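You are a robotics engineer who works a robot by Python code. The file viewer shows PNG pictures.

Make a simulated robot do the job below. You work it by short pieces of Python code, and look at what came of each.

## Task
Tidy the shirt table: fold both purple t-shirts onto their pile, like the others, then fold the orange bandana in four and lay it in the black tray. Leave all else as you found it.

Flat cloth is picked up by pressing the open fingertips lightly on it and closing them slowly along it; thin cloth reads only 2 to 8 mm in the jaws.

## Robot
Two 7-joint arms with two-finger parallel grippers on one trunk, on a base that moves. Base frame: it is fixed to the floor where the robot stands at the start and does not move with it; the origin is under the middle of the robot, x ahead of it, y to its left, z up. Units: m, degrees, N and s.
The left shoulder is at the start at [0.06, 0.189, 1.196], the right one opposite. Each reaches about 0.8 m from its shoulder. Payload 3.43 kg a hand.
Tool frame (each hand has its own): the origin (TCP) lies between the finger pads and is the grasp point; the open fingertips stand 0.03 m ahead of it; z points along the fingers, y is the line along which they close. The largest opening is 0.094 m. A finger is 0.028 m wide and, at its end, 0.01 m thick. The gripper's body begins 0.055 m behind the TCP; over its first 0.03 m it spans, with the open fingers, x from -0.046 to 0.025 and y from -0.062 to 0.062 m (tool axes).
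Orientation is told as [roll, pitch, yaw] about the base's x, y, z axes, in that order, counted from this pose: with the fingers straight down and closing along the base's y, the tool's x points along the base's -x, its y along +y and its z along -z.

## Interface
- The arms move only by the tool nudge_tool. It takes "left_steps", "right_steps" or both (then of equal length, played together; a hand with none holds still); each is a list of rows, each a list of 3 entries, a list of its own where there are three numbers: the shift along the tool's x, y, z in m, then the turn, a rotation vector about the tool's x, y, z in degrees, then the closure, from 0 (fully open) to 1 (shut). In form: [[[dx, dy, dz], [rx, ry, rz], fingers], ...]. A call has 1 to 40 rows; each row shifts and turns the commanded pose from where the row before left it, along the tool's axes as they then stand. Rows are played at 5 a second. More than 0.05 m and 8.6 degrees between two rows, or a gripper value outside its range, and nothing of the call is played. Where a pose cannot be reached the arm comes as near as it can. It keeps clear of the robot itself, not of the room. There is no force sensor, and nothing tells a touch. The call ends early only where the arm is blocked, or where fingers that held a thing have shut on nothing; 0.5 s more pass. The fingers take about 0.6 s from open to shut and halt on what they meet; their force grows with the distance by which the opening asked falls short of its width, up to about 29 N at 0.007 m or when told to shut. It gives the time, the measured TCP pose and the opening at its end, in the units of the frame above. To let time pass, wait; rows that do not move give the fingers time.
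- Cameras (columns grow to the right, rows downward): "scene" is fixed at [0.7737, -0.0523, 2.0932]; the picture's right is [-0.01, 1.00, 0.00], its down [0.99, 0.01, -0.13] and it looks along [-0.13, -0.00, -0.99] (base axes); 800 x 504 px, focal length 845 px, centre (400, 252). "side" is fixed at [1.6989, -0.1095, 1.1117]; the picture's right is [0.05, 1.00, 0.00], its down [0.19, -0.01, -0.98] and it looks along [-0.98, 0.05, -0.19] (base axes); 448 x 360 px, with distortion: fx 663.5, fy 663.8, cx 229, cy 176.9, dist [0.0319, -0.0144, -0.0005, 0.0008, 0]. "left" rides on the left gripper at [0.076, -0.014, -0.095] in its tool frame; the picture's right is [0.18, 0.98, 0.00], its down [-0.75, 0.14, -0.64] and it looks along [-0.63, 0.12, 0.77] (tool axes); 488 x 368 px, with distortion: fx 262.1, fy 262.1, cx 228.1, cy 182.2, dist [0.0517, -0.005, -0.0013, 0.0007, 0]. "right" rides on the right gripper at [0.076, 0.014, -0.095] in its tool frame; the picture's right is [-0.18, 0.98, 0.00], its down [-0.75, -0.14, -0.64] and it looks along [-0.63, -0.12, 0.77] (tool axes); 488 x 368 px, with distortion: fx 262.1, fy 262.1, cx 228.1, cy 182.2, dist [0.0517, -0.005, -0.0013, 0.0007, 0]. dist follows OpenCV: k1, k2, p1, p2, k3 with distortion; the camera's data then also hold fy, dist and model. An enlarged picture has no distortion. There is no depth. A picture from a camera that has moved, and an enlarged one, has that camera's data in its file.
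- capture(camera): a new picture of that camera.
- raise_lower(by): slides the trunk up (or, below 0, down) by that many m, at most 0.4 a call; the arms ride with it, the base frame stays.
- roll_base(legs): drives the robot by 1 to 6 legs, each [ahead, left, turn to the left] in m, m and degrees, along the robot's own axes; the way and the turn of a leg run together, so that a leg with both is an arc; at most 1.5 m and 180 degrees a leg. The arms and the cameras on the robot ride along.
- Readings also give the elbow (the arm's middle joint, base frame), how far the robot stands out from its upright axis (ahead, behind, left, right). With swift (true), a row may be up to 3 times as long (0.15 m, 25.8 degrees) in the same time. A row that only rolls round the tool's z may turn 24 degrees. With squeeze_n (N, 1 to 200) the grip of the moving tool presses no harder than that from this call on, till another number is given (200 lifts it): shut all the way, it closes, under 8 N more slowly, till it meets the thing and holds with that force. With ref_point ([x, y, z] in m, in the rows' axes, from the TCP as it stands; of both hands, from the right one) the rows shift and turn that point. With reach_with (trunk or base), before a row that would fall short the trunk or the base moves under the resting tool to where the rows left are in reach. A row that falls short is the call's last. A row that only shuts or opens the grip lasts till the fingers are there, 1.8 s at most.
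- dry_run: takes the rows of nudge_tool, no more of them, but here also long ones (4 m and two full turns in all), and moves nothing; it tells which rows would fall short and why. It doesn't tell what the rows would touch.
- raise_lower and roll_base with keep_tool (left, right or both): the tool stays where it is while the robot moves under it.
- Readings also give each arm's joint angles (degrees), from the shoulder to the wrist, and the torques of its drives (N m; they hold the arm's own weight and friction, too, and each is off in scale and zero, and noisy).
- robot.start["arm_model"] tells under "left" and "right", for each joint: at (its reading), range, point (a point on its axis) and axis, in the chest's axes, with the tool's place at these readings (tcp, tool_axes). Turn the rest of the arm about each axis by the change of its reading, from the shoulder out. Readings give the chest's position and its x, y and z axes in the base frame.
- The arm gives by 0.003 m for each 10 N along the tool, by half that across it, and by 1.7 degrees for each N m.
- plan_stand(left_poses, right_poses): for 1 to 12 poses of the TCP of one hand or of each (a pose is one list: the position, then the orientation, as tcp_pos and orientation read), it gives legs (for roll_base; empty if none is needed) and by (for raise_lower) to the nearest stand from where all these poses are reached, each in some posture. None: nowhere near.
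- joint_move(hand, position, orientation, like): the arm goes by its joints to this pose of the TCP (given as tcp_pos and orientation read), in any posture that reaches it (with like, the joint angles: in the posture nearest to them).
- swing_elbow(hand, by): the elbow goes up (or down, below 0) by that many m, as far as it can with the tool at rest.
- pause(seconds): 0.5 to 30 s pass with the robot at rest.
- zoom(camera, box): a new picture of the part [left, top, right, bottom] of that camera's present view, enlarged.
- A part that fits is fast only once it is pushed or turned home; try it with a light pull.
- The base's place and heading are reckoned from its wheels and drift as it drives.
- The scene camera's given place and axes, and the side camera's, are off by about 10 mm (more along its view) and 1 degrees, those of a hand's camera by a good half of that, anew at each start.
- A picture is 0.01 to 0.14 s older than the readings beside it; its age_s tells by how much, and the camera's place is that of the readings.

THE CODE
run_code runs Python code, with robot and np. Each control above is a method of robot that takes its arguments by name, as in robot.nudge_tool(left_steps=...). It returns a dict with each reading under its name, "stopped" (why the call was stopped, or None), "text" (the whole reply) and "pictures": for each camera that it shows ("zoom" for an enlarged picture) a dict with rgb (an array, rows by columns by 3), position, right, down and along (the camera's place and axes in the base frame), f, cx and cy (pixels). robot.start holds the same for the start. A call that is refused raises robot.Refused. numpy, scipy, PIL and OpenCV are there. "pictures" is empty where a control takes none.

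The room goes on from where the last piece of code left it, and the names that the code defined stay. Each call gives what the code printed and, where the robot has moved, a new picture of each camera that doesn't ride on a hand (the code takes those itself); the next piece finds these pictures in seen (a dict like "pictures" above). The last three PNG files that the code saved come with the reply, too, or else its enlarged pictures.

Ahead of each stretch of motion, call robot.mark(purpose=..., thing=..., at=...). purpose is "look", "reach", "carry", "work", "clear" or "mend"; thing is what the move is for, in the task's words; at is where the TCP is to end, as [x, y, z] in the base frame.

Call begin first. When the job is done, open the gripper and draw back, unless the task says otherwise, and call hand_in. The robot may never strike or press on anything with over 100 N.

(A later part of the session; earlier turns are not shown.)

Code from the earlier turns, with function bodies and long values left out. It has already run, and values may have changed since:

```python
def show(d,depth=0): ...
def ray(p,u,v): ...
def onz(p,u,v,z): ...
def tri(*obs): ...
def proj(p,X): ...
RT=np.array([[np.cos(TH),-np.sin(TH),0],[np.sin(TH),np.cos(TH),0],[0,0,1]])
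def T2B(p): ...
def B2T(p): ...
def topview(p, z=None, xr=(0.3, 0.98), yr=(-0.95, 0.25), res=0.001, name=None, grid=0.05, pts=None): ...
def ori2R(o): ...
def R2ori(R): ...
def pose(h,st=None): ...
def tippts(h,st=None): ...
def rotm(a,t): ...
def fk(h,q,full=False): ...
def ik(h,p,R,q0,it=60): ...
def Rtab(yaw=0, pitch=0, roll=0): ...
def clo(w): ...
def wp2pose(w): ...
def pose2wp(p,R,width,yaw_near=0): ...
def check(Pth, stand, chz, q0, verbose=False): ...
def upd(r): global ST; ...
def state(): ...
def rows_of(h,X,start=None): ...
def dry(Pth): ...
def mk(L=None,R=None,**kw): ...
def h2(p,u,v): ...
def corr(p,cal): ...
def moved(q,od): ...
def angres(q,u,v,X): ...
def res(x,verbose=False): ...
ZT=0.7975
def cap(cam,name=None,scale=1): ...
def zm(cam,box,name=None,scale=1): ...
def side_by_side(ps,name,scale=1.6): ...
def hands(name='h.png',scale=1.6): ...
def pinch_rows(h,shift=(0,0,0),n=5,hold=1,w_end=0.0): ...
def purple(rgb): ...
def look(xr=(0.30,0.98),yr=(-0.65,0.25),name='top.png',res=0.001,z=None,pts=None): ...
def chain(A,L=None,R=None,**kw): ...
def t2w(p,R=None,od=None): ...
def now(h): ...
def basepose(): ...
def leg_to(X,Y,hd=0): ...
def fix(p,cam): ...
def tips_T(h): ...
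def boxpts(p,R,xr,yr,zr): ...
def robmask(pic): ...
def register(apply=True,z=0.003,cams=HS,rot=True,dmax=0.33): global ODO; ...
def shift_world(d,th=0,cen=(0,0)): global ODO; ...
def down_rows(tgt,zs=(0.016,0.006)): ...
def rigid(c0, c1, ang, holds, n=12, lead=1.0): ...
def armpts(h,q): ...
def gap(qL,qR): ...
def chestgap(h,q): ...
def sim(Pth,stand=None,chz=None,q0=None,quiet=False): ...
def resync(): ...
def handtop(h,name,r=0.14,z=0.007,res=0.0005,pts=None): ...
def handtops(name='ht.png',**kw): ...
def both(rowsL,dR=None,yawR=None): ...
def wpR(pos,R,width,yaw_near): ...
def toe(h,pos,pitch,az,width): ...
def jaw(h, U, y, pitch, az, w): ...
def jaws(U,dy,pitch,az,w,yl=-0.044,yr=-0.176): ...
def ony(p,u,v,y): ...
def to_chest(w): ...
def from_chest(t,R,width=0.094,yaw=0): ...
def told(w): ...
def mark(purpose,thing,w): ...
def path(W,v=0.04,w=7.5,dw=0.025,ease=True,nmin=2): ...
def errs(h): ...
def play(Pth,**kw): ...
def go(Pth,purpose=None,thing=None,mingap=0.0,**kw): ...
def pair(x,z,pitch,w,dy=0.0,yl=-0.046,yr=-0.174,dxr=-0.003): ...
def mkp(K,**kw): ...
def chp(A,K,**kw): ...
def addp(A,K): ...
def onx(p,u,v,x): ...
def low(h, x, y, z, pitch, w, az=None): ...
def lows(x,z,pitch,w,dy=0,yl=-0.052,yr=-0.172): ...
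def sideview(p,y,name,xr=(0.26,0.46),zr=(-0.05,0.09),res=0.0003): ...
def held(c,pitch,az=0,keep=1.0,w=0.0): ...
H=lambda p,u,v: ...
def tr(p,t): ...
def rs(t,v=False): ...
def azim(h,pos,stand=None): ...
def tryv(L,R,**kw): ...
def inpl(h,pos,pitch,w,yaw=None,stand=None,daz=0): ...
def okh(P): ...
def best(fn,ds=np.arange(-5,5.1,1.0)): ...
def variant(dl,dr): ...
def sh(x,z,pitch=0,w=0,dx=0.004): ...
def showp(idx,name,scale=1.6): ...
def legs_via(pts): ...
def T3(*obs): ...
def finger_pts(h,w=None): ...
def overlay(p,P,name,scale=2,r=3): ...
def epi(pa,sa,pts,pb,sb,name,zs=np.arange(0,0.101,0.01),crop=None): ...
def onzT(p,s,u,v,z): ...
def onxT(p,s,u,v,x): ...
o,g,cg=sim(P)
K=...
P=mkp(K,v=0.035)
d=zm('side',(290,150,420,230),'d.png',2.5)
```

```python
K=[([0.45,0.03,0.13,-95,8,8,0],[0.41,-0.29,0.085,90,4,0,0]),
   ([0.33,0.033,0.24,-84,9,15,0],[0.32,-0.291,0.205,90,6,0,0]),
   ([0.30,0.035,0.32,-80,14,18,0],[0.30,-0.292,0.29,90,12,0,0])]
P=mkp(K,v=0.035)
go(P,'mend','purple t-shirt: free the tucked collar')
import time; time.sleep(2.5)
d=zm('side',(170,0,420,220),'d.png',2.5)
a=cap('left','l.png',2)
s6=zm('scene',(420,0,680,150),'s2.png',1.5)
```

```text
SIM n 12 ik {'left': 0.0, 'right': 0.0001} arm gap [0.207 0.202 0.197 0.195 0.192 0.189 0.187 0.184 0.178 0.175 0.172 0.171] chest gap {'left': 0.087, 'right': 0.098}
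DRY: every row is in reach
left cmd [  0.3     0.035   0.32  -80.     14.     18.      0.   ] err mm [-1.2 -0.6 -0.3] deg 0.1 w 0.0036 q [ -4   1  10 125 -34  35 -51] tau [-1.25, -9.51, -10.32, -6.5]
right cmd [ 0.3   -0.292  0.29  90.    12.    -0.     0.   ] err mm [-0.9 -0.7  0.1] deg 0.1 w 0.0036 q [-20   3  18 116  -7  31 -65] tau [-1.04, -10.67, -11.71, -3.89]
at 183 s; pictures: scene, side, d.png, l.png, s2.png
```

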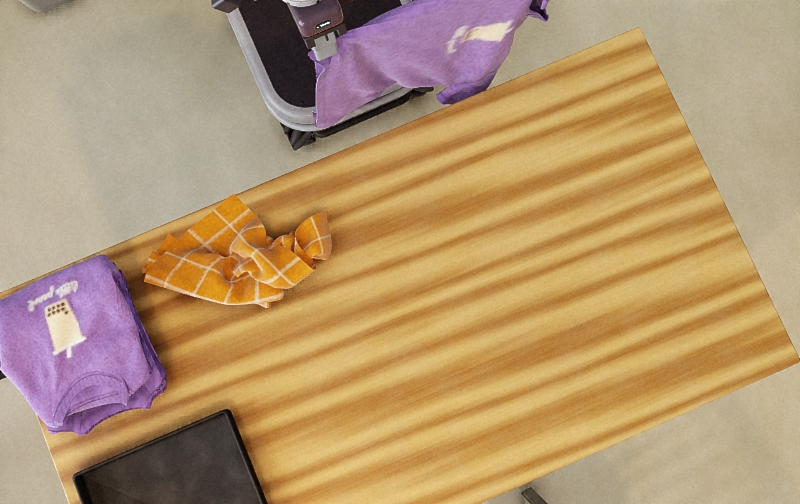

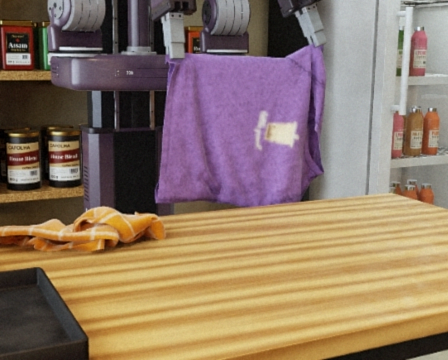

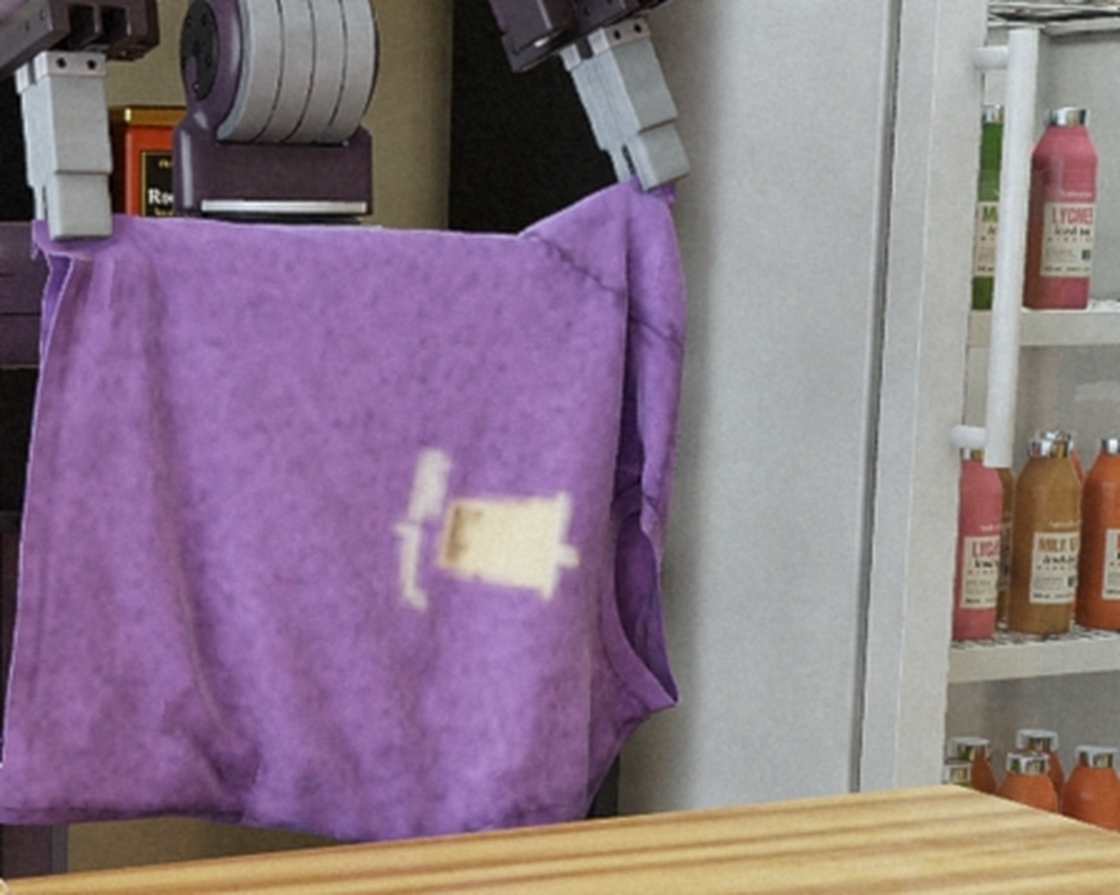

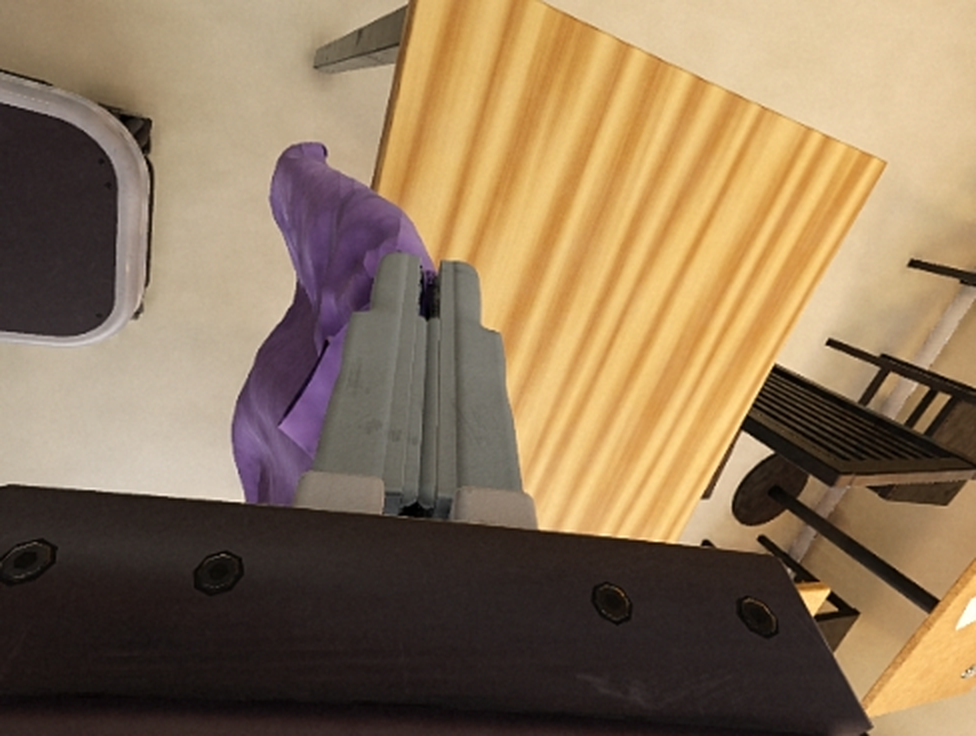

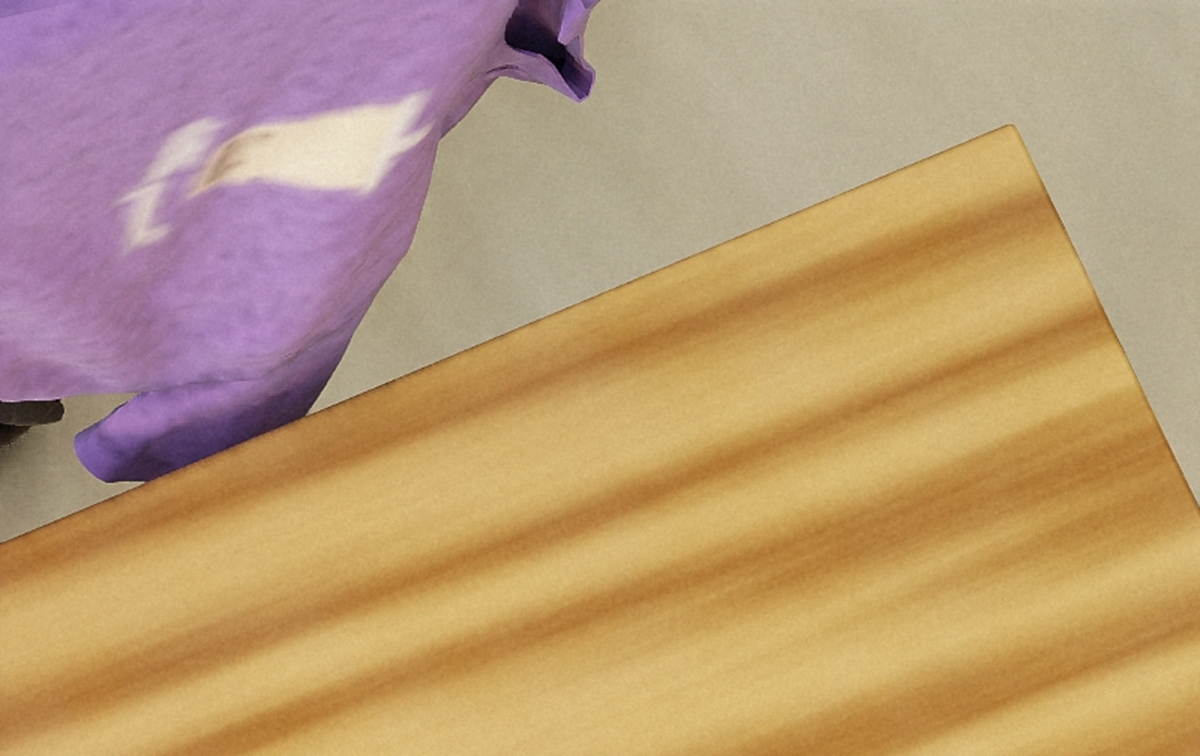

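```python
print('low neck',T3((d,2.5,678,706),(s6,1.5,588,98)),T3((d,2.5,678,706),(a,2,322,145)))
print('straw',T3((d,2.5,577,558),(s6,1.5,432,128)))
print('lettering',T3((d,2.5,397,528),(s6,1.5,120,203)))
za=zm('left',(110,55,240,200),'zl.png',2.5)
zs=zm('scene',(490,0,580,60),'s2.png',1.3)
b=cap('right','r.png',2)
```

```text
low neck (array([0.3036, 0.038 , 0.0438]), array([1., 1.])) (array([0.2989, 0.0482, 0.0422]), array([6.8, 6.8]))
straw (array([ 0.3199, -0.0381,  0.1298]), array([0.8, 0.8]))
lettering (array([ 0.3108, -0.1393,  0.1491]), array([0.1, 0.1]))
at 183 s; pictures: zl.png, s2.png, r.png
```

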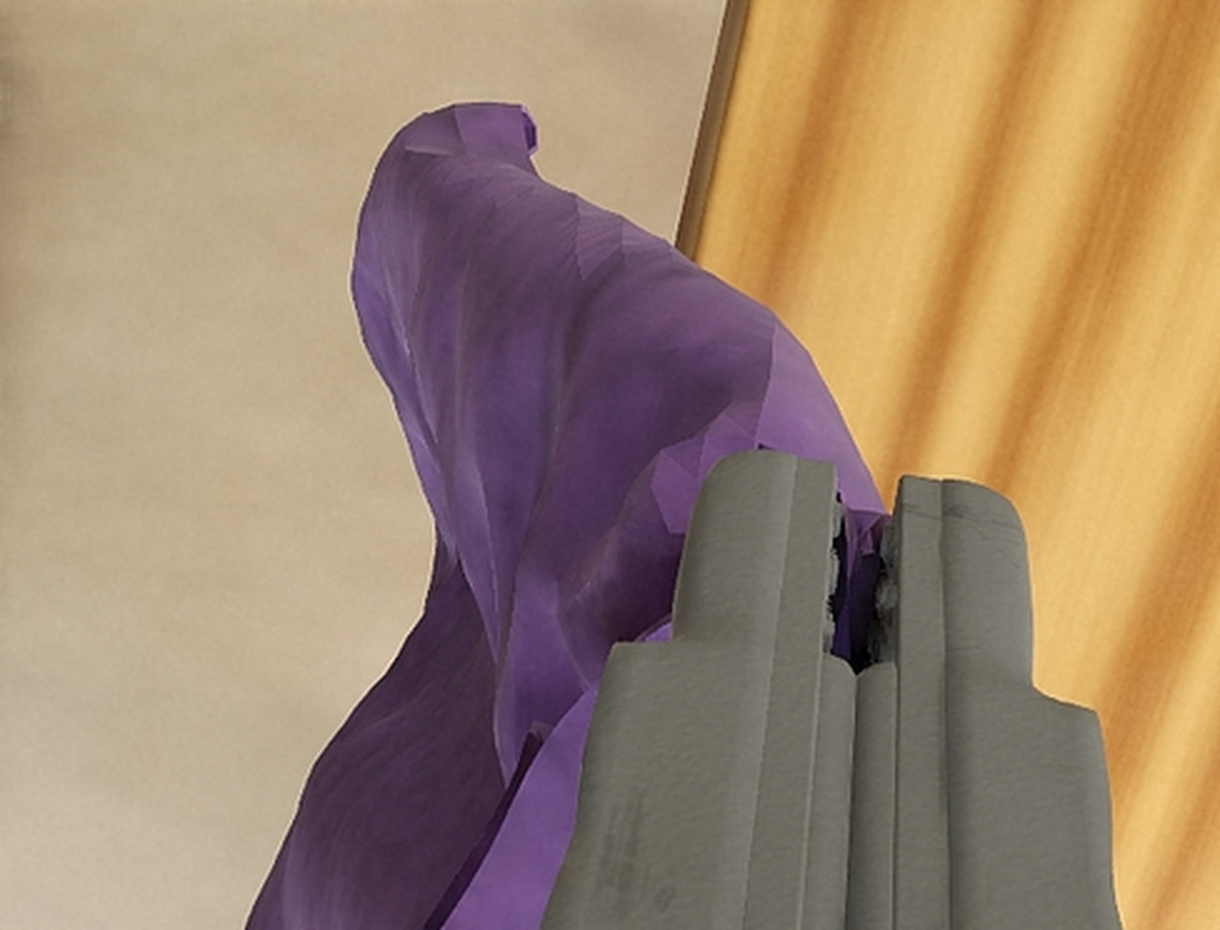

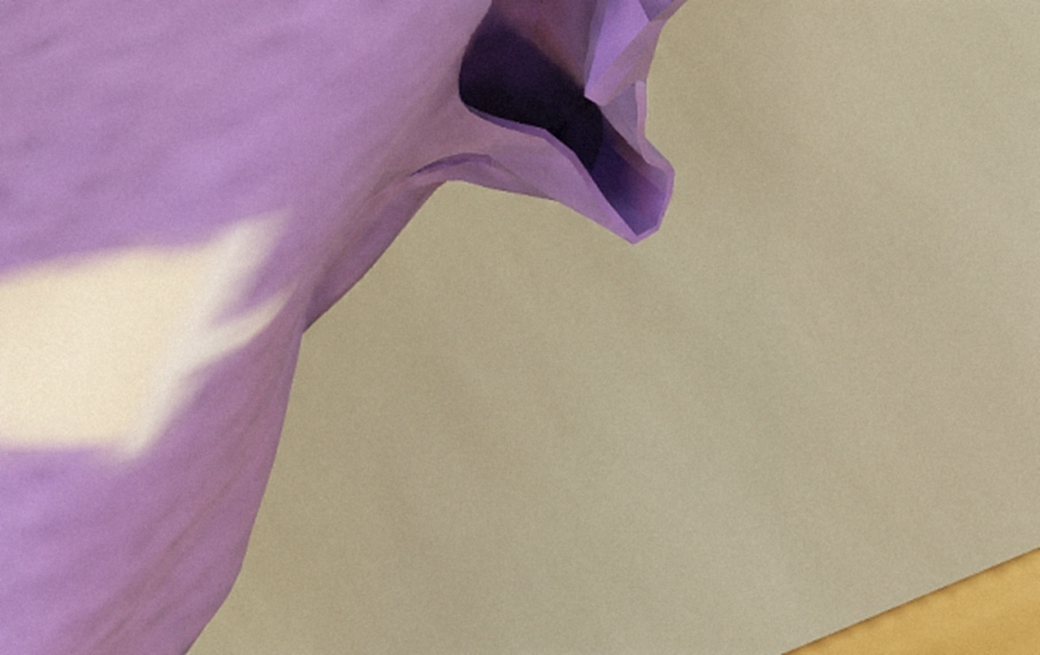

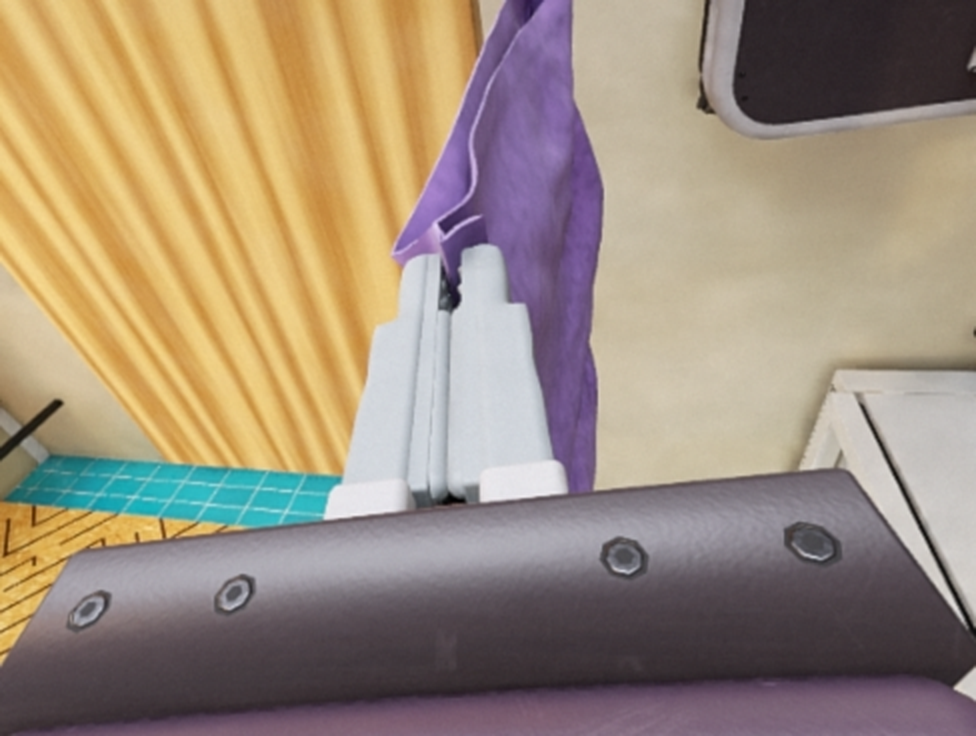

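```python
K=[([0.305,0.085,0.17,-78,7,14,0],[0.305,-0.247,0.155,90,6,0,0]),
   ([0.343,0.10,0.045,-78,2,8,0],[0.343,-0.232,0.032,90,2,0,0]),
   ([0.40,0.082,0.018,-82,3,3,0],[0.385,-0.249,0.018,90,2,0,0]),
   ([0.48,0.048,0.018,-90,8,0,0],[0.45,-0.282,0.018,90,4,0,0]),
   ([0.545,0.022,0.02,-97,17,0,0],[0.495,-0.305,0.018,90,8,0,0])]
P=mkp(K,v=0.028)
go(P,'work','purple t-shirt: draw it flat over the table edge')
s=look((0.25,0.70),(-0.42,0.22),'top.png',0.0007,0.003)
ps=hands('h.png')
```

```text
SIM n 20 ik {'left': 0.0002, 'right': 0.0001} arm gap (0.172, 0) chest gap {'left': 0.096, 'right': 0.106}
DRY: every row is in reach
left cmd [  0.545   0.022   0.02  -97.     17.     -0.      0.   ] err mm [-0.4 -0.8  0. ] deg 0.2 w 0.0036 q [   4   79   -2   66    3   21 -103] tau [-0.94, -26.68, -14.58, -6.04]
right cmd [ 0.495 -0.305  0.018 90.     8.    -0.     0.   ] err mm [-0.3  0.1  0.4] deg 0.3 w 0.0036 q [-10  69  14  58  -3  30 -78] tau [-0.46, -23.5, -14.48, -3.49]
at 189 s; pictures: scene, side, top.png, h.png
```

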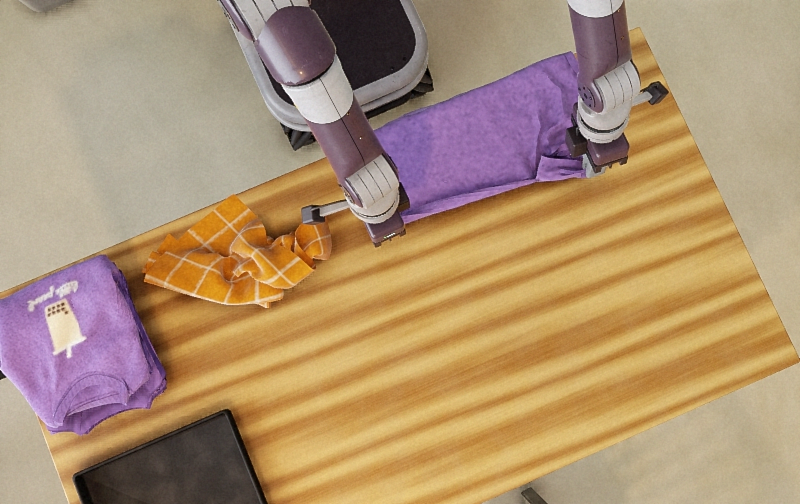

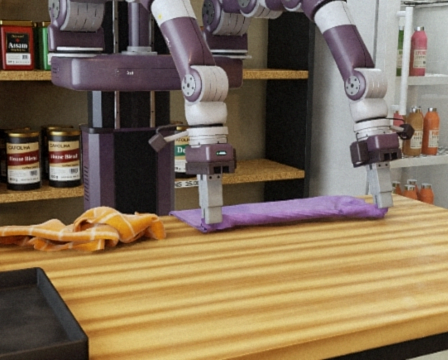

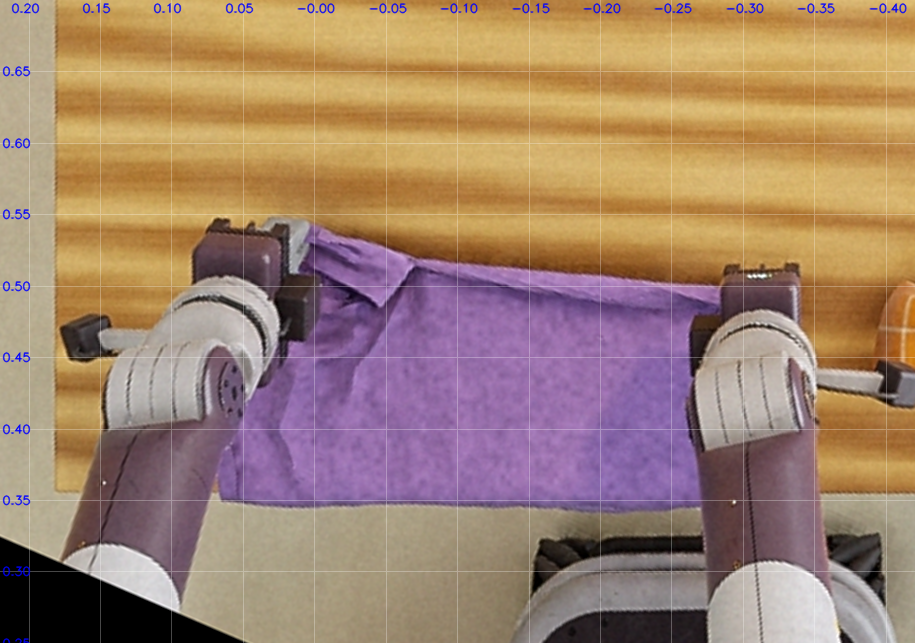

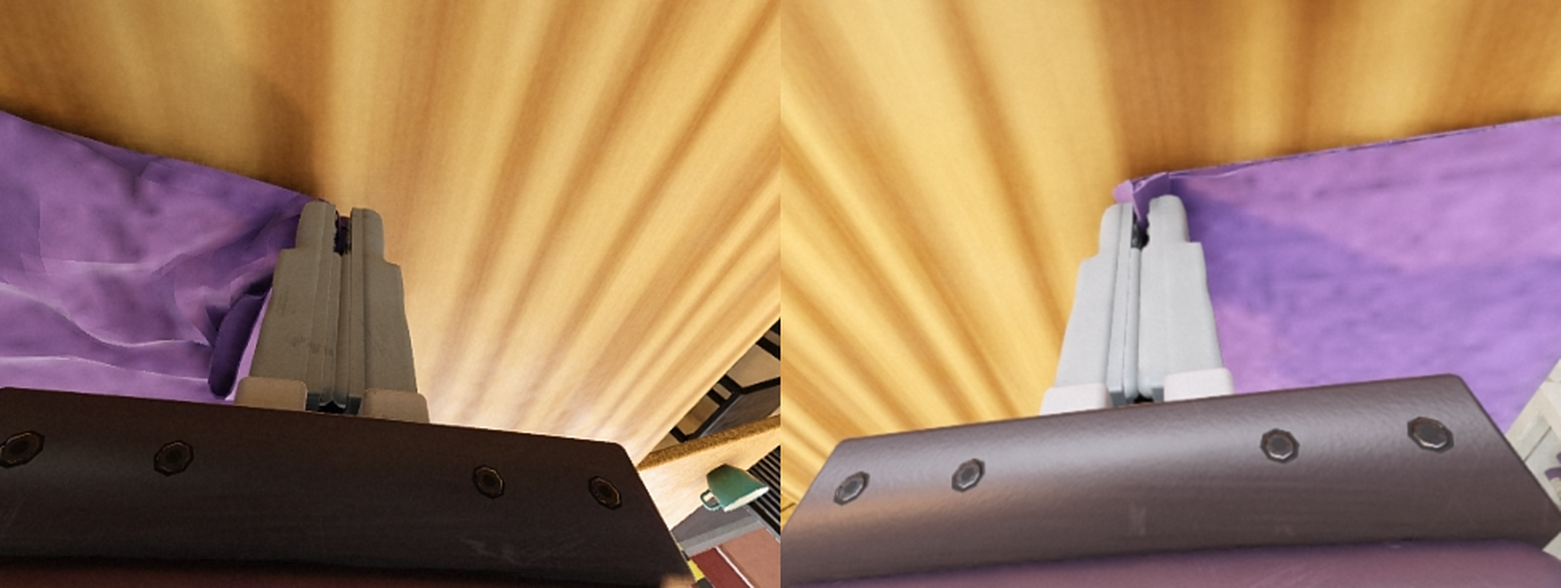

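```python
s6=zm('scene',(510,35,620,135),'s2.png',1.5)
a=cap('left','l.png',2)
topview(a,z=ZT+0.004,xr=(0.33,0.58),yr=(-0.12,0.16),res=0.0003,name='top.png',grid=0.025);
```

```text
at 189 s; pictures: s2.png, l.png, top.png
```

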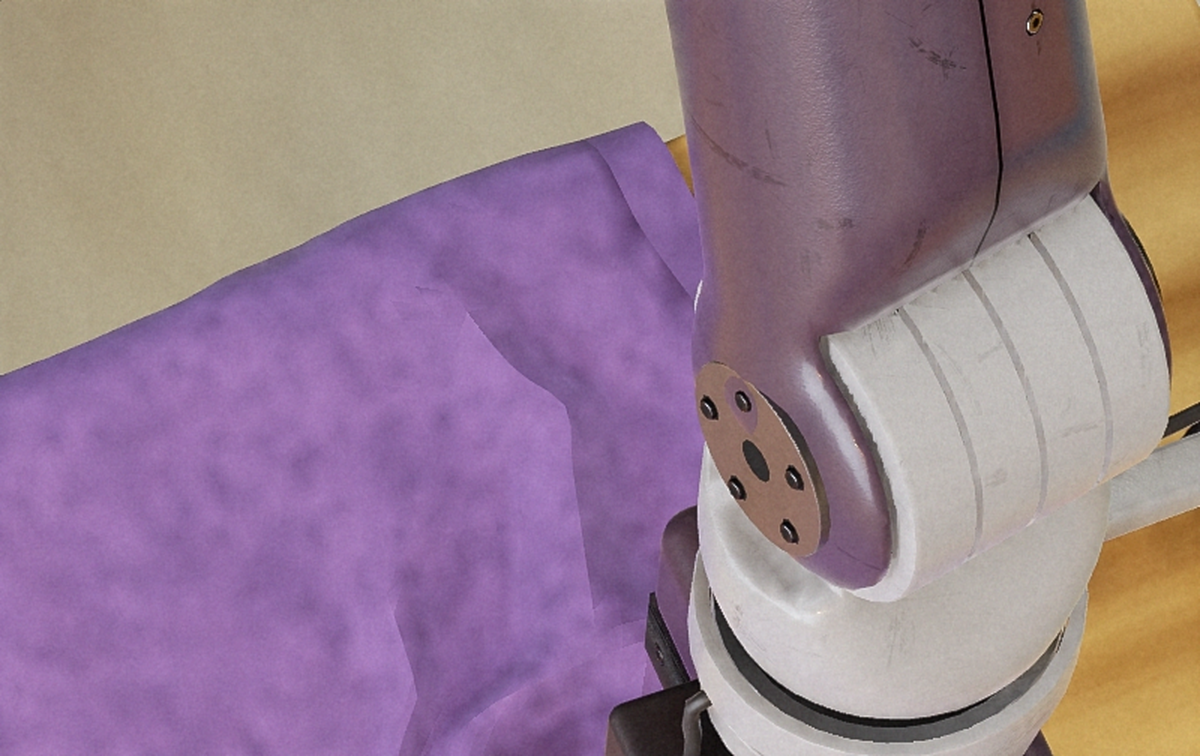

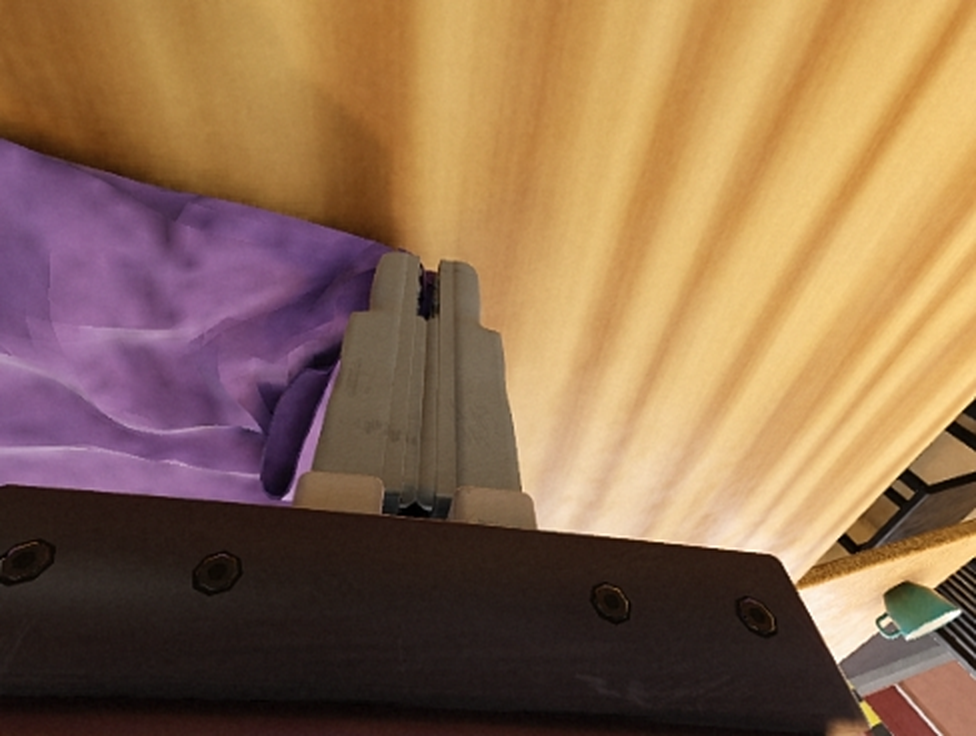

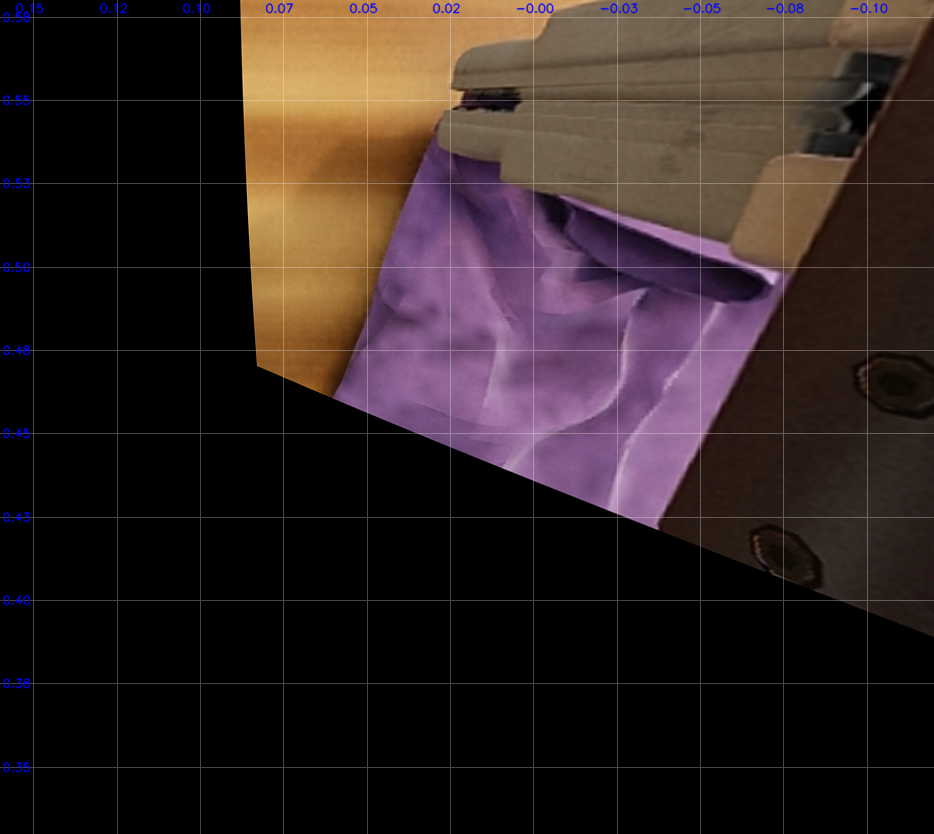

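```python
robot.mark(purpose='work',thing='purple t-shirt: draw it flat over the table edge',at=[float(v) for v in told([0.845,0.022,0.02,-97,17,0,0])[0]])
bx,by,bh=basepose()
r=upd(robot.roll_base(legs=[leg_to(0.205,by,0)]))
resync(); state()
s=look((0.30,0.95),(-0.42,0.22),'top.png',0.0007,0.003)
ps=hands('h.png')
```

```text
t 192.0 base [ 0.207 -0.206 -0.23 ] chest z 1.1995
left [  0.8511   0.0206   0.0205 -96.9269  16.9383   0.1876   0.0036] q [4.4, 78.6, -2.5, 65.7, 2.7, 21.2, -103.3] tau [-0.95, -25.66, -14.62, -6.42, -0.11, -0.47, -0.02]
right [ 0.8008 -0.3058  0.0185 90.0707  8.2     0.0101  0.0036] q [-10.3, 69.3, 13.9, 58.3, -2.7, 30.4, -77.9] tau [-0.47, -22.78, -14.45, -3.62, -0.13, 0.04, -0.12]
at 192 s; pictures: scene, side, top.png, h.png
```

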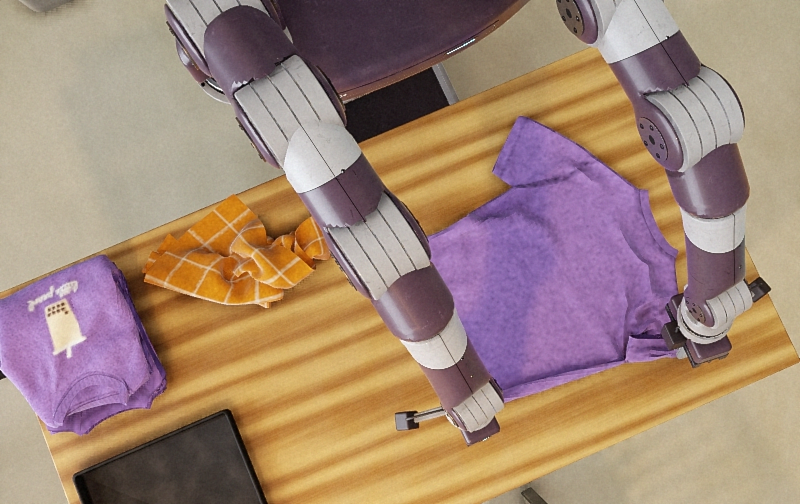

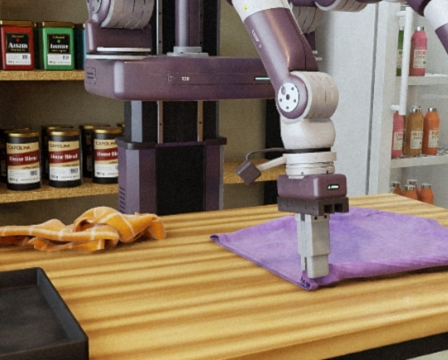

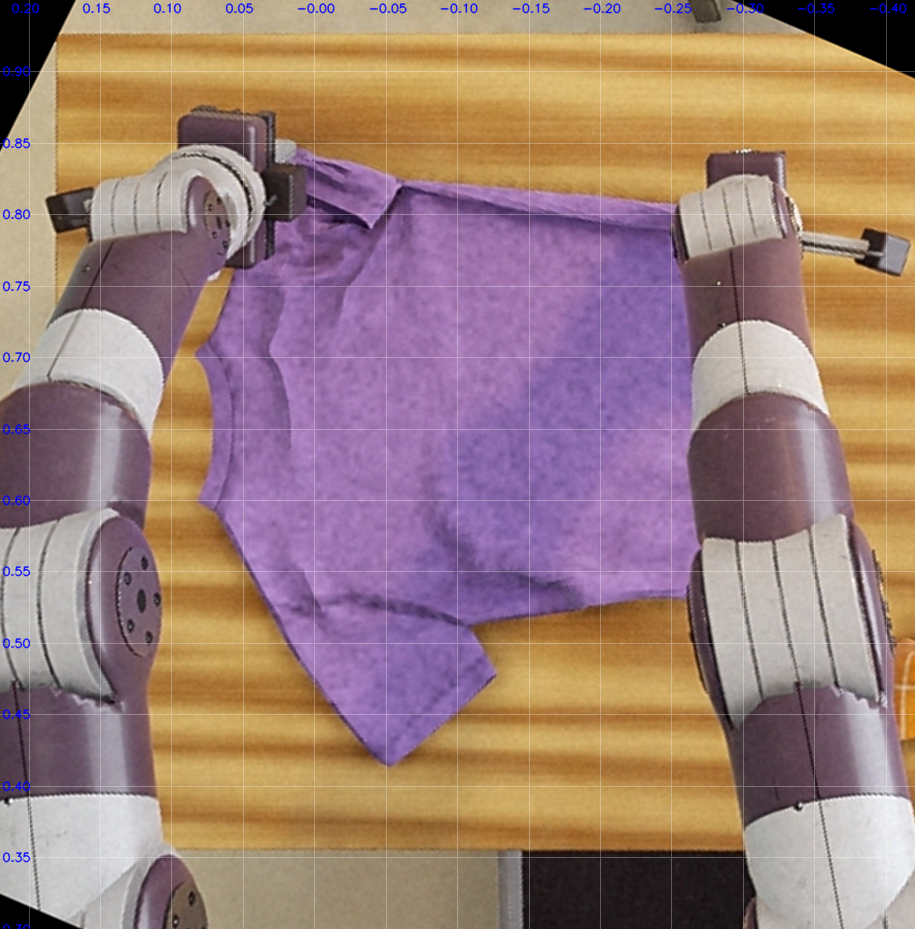

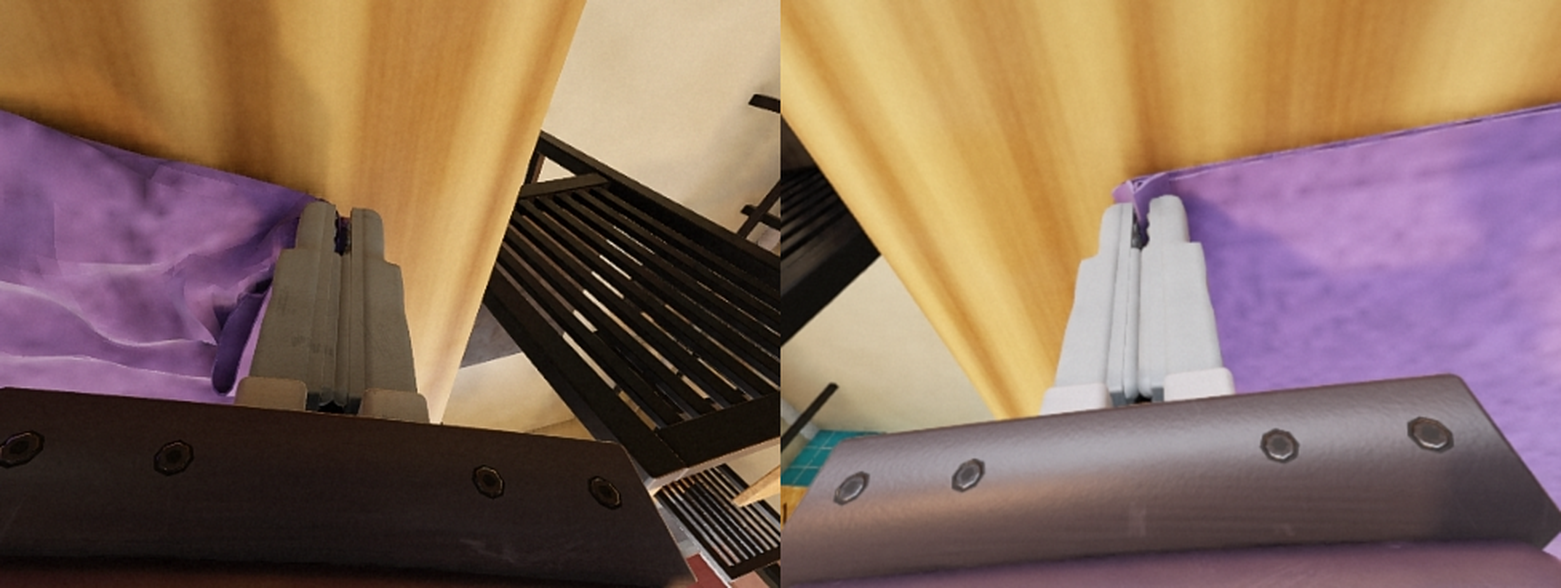

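```python
register(apply=False)
d=zm('side',(190,195,380,300)); overlay(d,finger_pts('right'),'d.png',3)
s6=zm('scene',(600,290,740,380)); overlay(s6,finger_pts('left'),'s2.png',1.5)
pp=cap('right'); topview(pp,z=ZT+0.003,xr=(0.50,0.90),yr=(-0.45,-0.15),res=0.0004,name='top.png');
```

```text
left shift mm [-10.2   7.6] ncc 0.589 6019
right shift mm [-2.6 -1.3] ncc 0.856 11577
joint [-5.4  7.3] 1.4251804066810496 0.6866599158794057
at 192 s; pictures: d.png, s2.png, top.png
```

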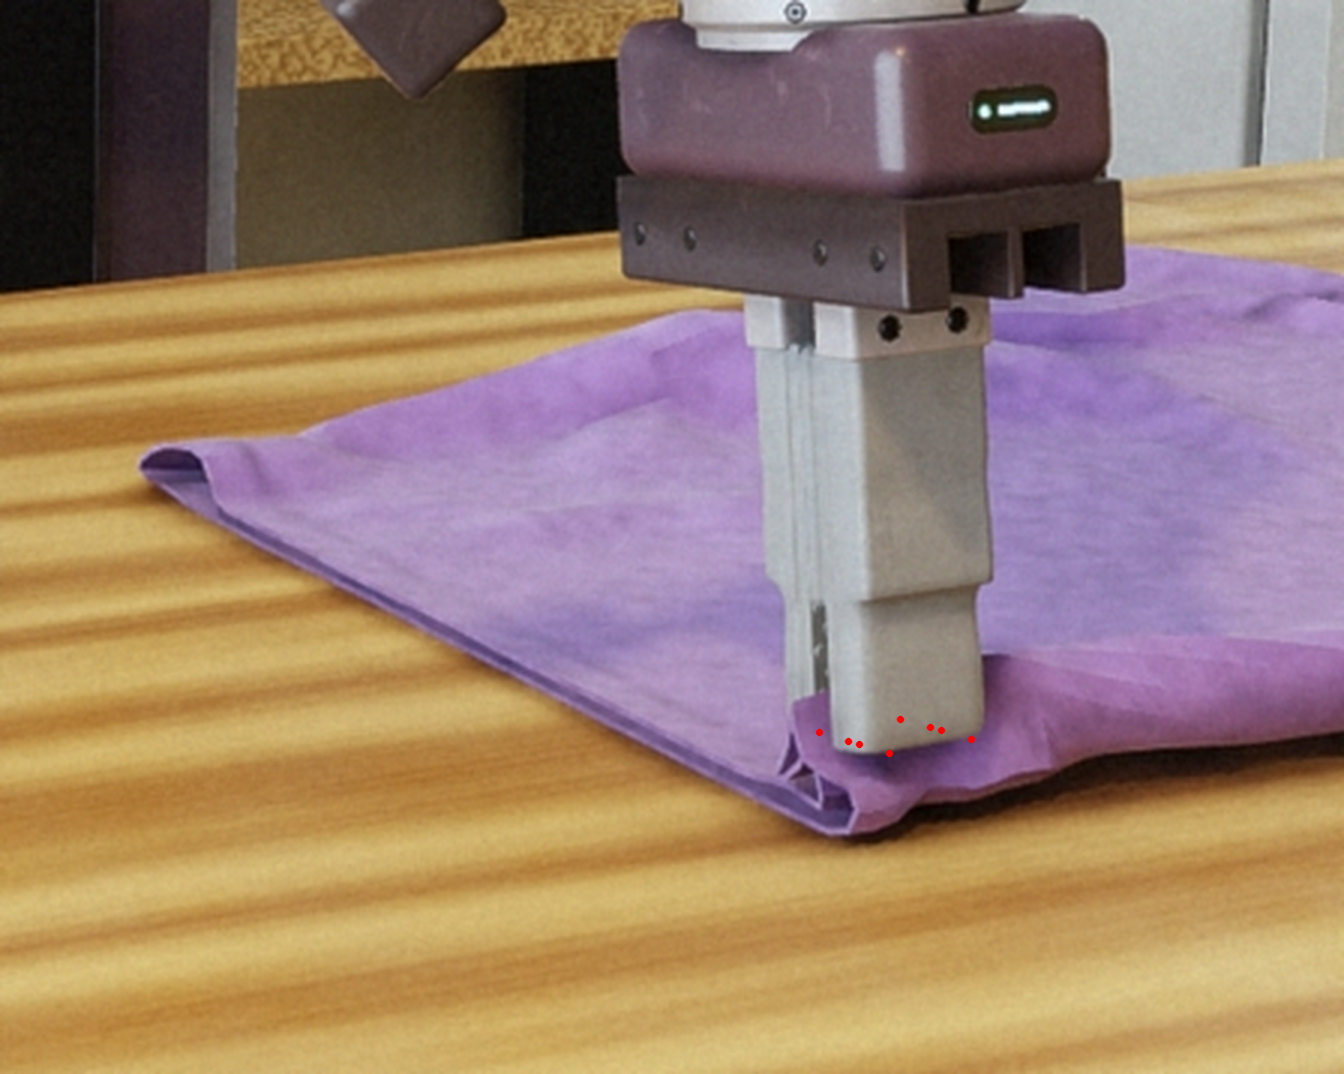

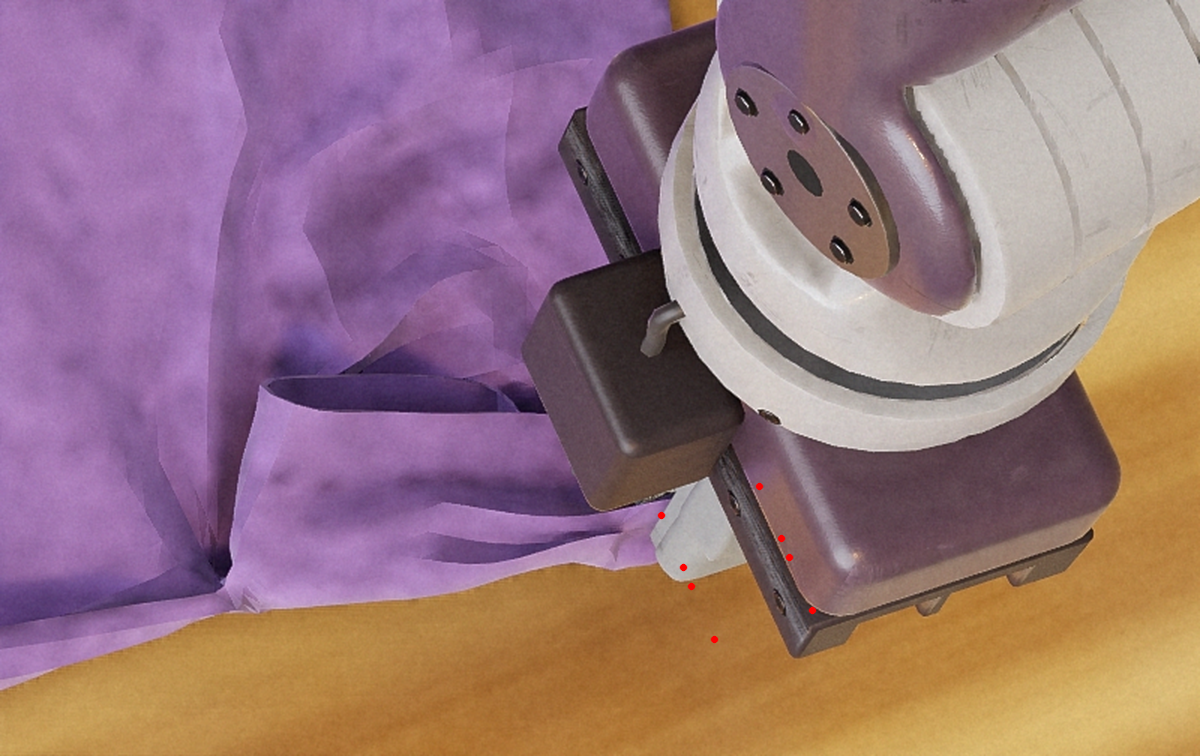

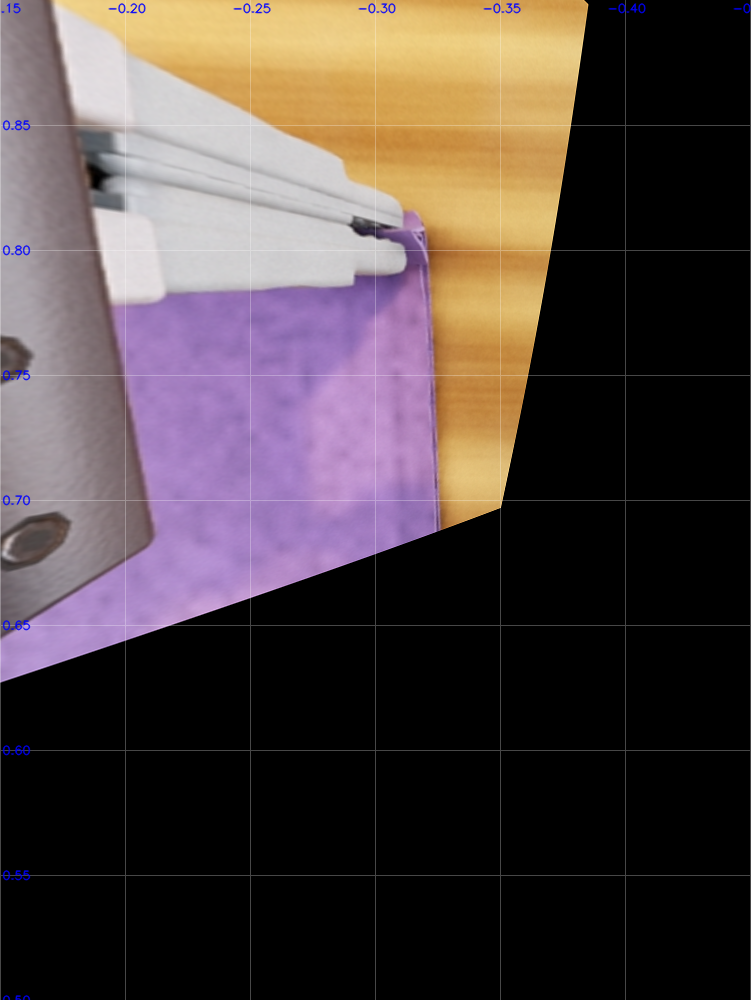

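```python
shift_world((-0.005,0.002),np.radians(0.6),(0.82,-0.14)); state()
for z in (0.003,0.006,0.01): print(z,onzT(d,3,141,468,z), onzT(d,3,500,668,z), onzT(d,3,830,835,z))
```

```text
t 192.0 base [ 0.203 -0.21   0.37 ] chest z 1.1995
left [  0.8444   0.023    0.0205 -96.2997  16.9354   0.3704   0.0036] q [4.4, 78.6, -2.5, 65.7, 2.7, 21.2, -103.3] tau [-0.95, -25.66, -14.62, -6.42, -0.11, -0.47, -0.02]
right [ 0.7976 -0.304   0.0185 90.6769  8.1994  0.0965  0.0036] q [-10.3, 69.3, 13.9, 58.3, -2.7, 30.4, -77.9] tau [-0.47, -22.78, -14.45, -3.62, -0.13, 0.04, -0.12]
0.003 [ 0.5308 -0.3381  0.003 ] [ 0.6952 -0.3315  0.003 ] [ 0.8054 -0.3221  0.003 ]
0.006 [ 0.5403 -0.3424  0.006 ] [ 0.7031 -0.3358  0.006 ] [ 0.8122 -0.3265  0.006 ]
0.01 [ 0.553  -0.3481  0.01  ] [ 0.7136 -0.3416  0.01  ] [ 0.8213 -0.3324  0.01  ]
at 192 s; pictures: none, as the robot has not moved
```

```python
K=[([0.805,0.017,0.085,-92,11,6,0],[0.795,-0.304,0.028,91,7,0,0]),
   ([0.745,0.010,0.122,-82,5,10,0],[0.783,-0.305,0.036,93,5,0,0]),
   ([0.675,0.0,0.092,-68,2,6,0],[0.766,-0.307,0.031,95,3,0,0]),
   ([0.638,-0.005,0.04,-58,0,1,0],[0.757,-0.308,0.02,96,1,0,0]),
   ([0.631,-0.006,0.016,-55,0,0,0],[0.754,-0.308,0.014,96,0,0,0])]
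P=mkp(K,v=0.028)
go(P,'work','purple t-shirt: fold the far side in')
s=look((0.30,0.95),(-0.42,0.22),'top.png',0.0007,0.008)
ps=hands('h.png')
d=zm('side',(190,170,448,300),'d.png',2.5)
```

```text
SIM n 13 ik {'left': 0.0003, 'right': 0.0002} arm gap [0.211 0.206 0.202 0.199 0.197 0.196 0.195 0.198 0.201 0.205 0.209 0.213
 0.214] chest gap {'left': 0.226, 'right': 0.216}
DRY: every row is in reach
left cmd [  0.631  -0.006   0.016 -55.     -0.     -0.      0.   ] err mm [-0.7 -0.1 -0.1] deg 0.2 w 0.0035 q [  2  56  14 102  -2   8 -55] tau [-1.34, -21.04, -10.36, -2.07]
right cmd [ 0.754 -0.308  0.014 96.    -0.    -0.     0.   ] err mm [ 0.1 -0.6  0.3] deg 0.4 w 0.0036 q [-10  67  15  62   0  35 -86] tau [-0.73, -22.97, -13.66, -3.13]
at 195 s; pictures: scene, side, top.png, h.png, d.png
```

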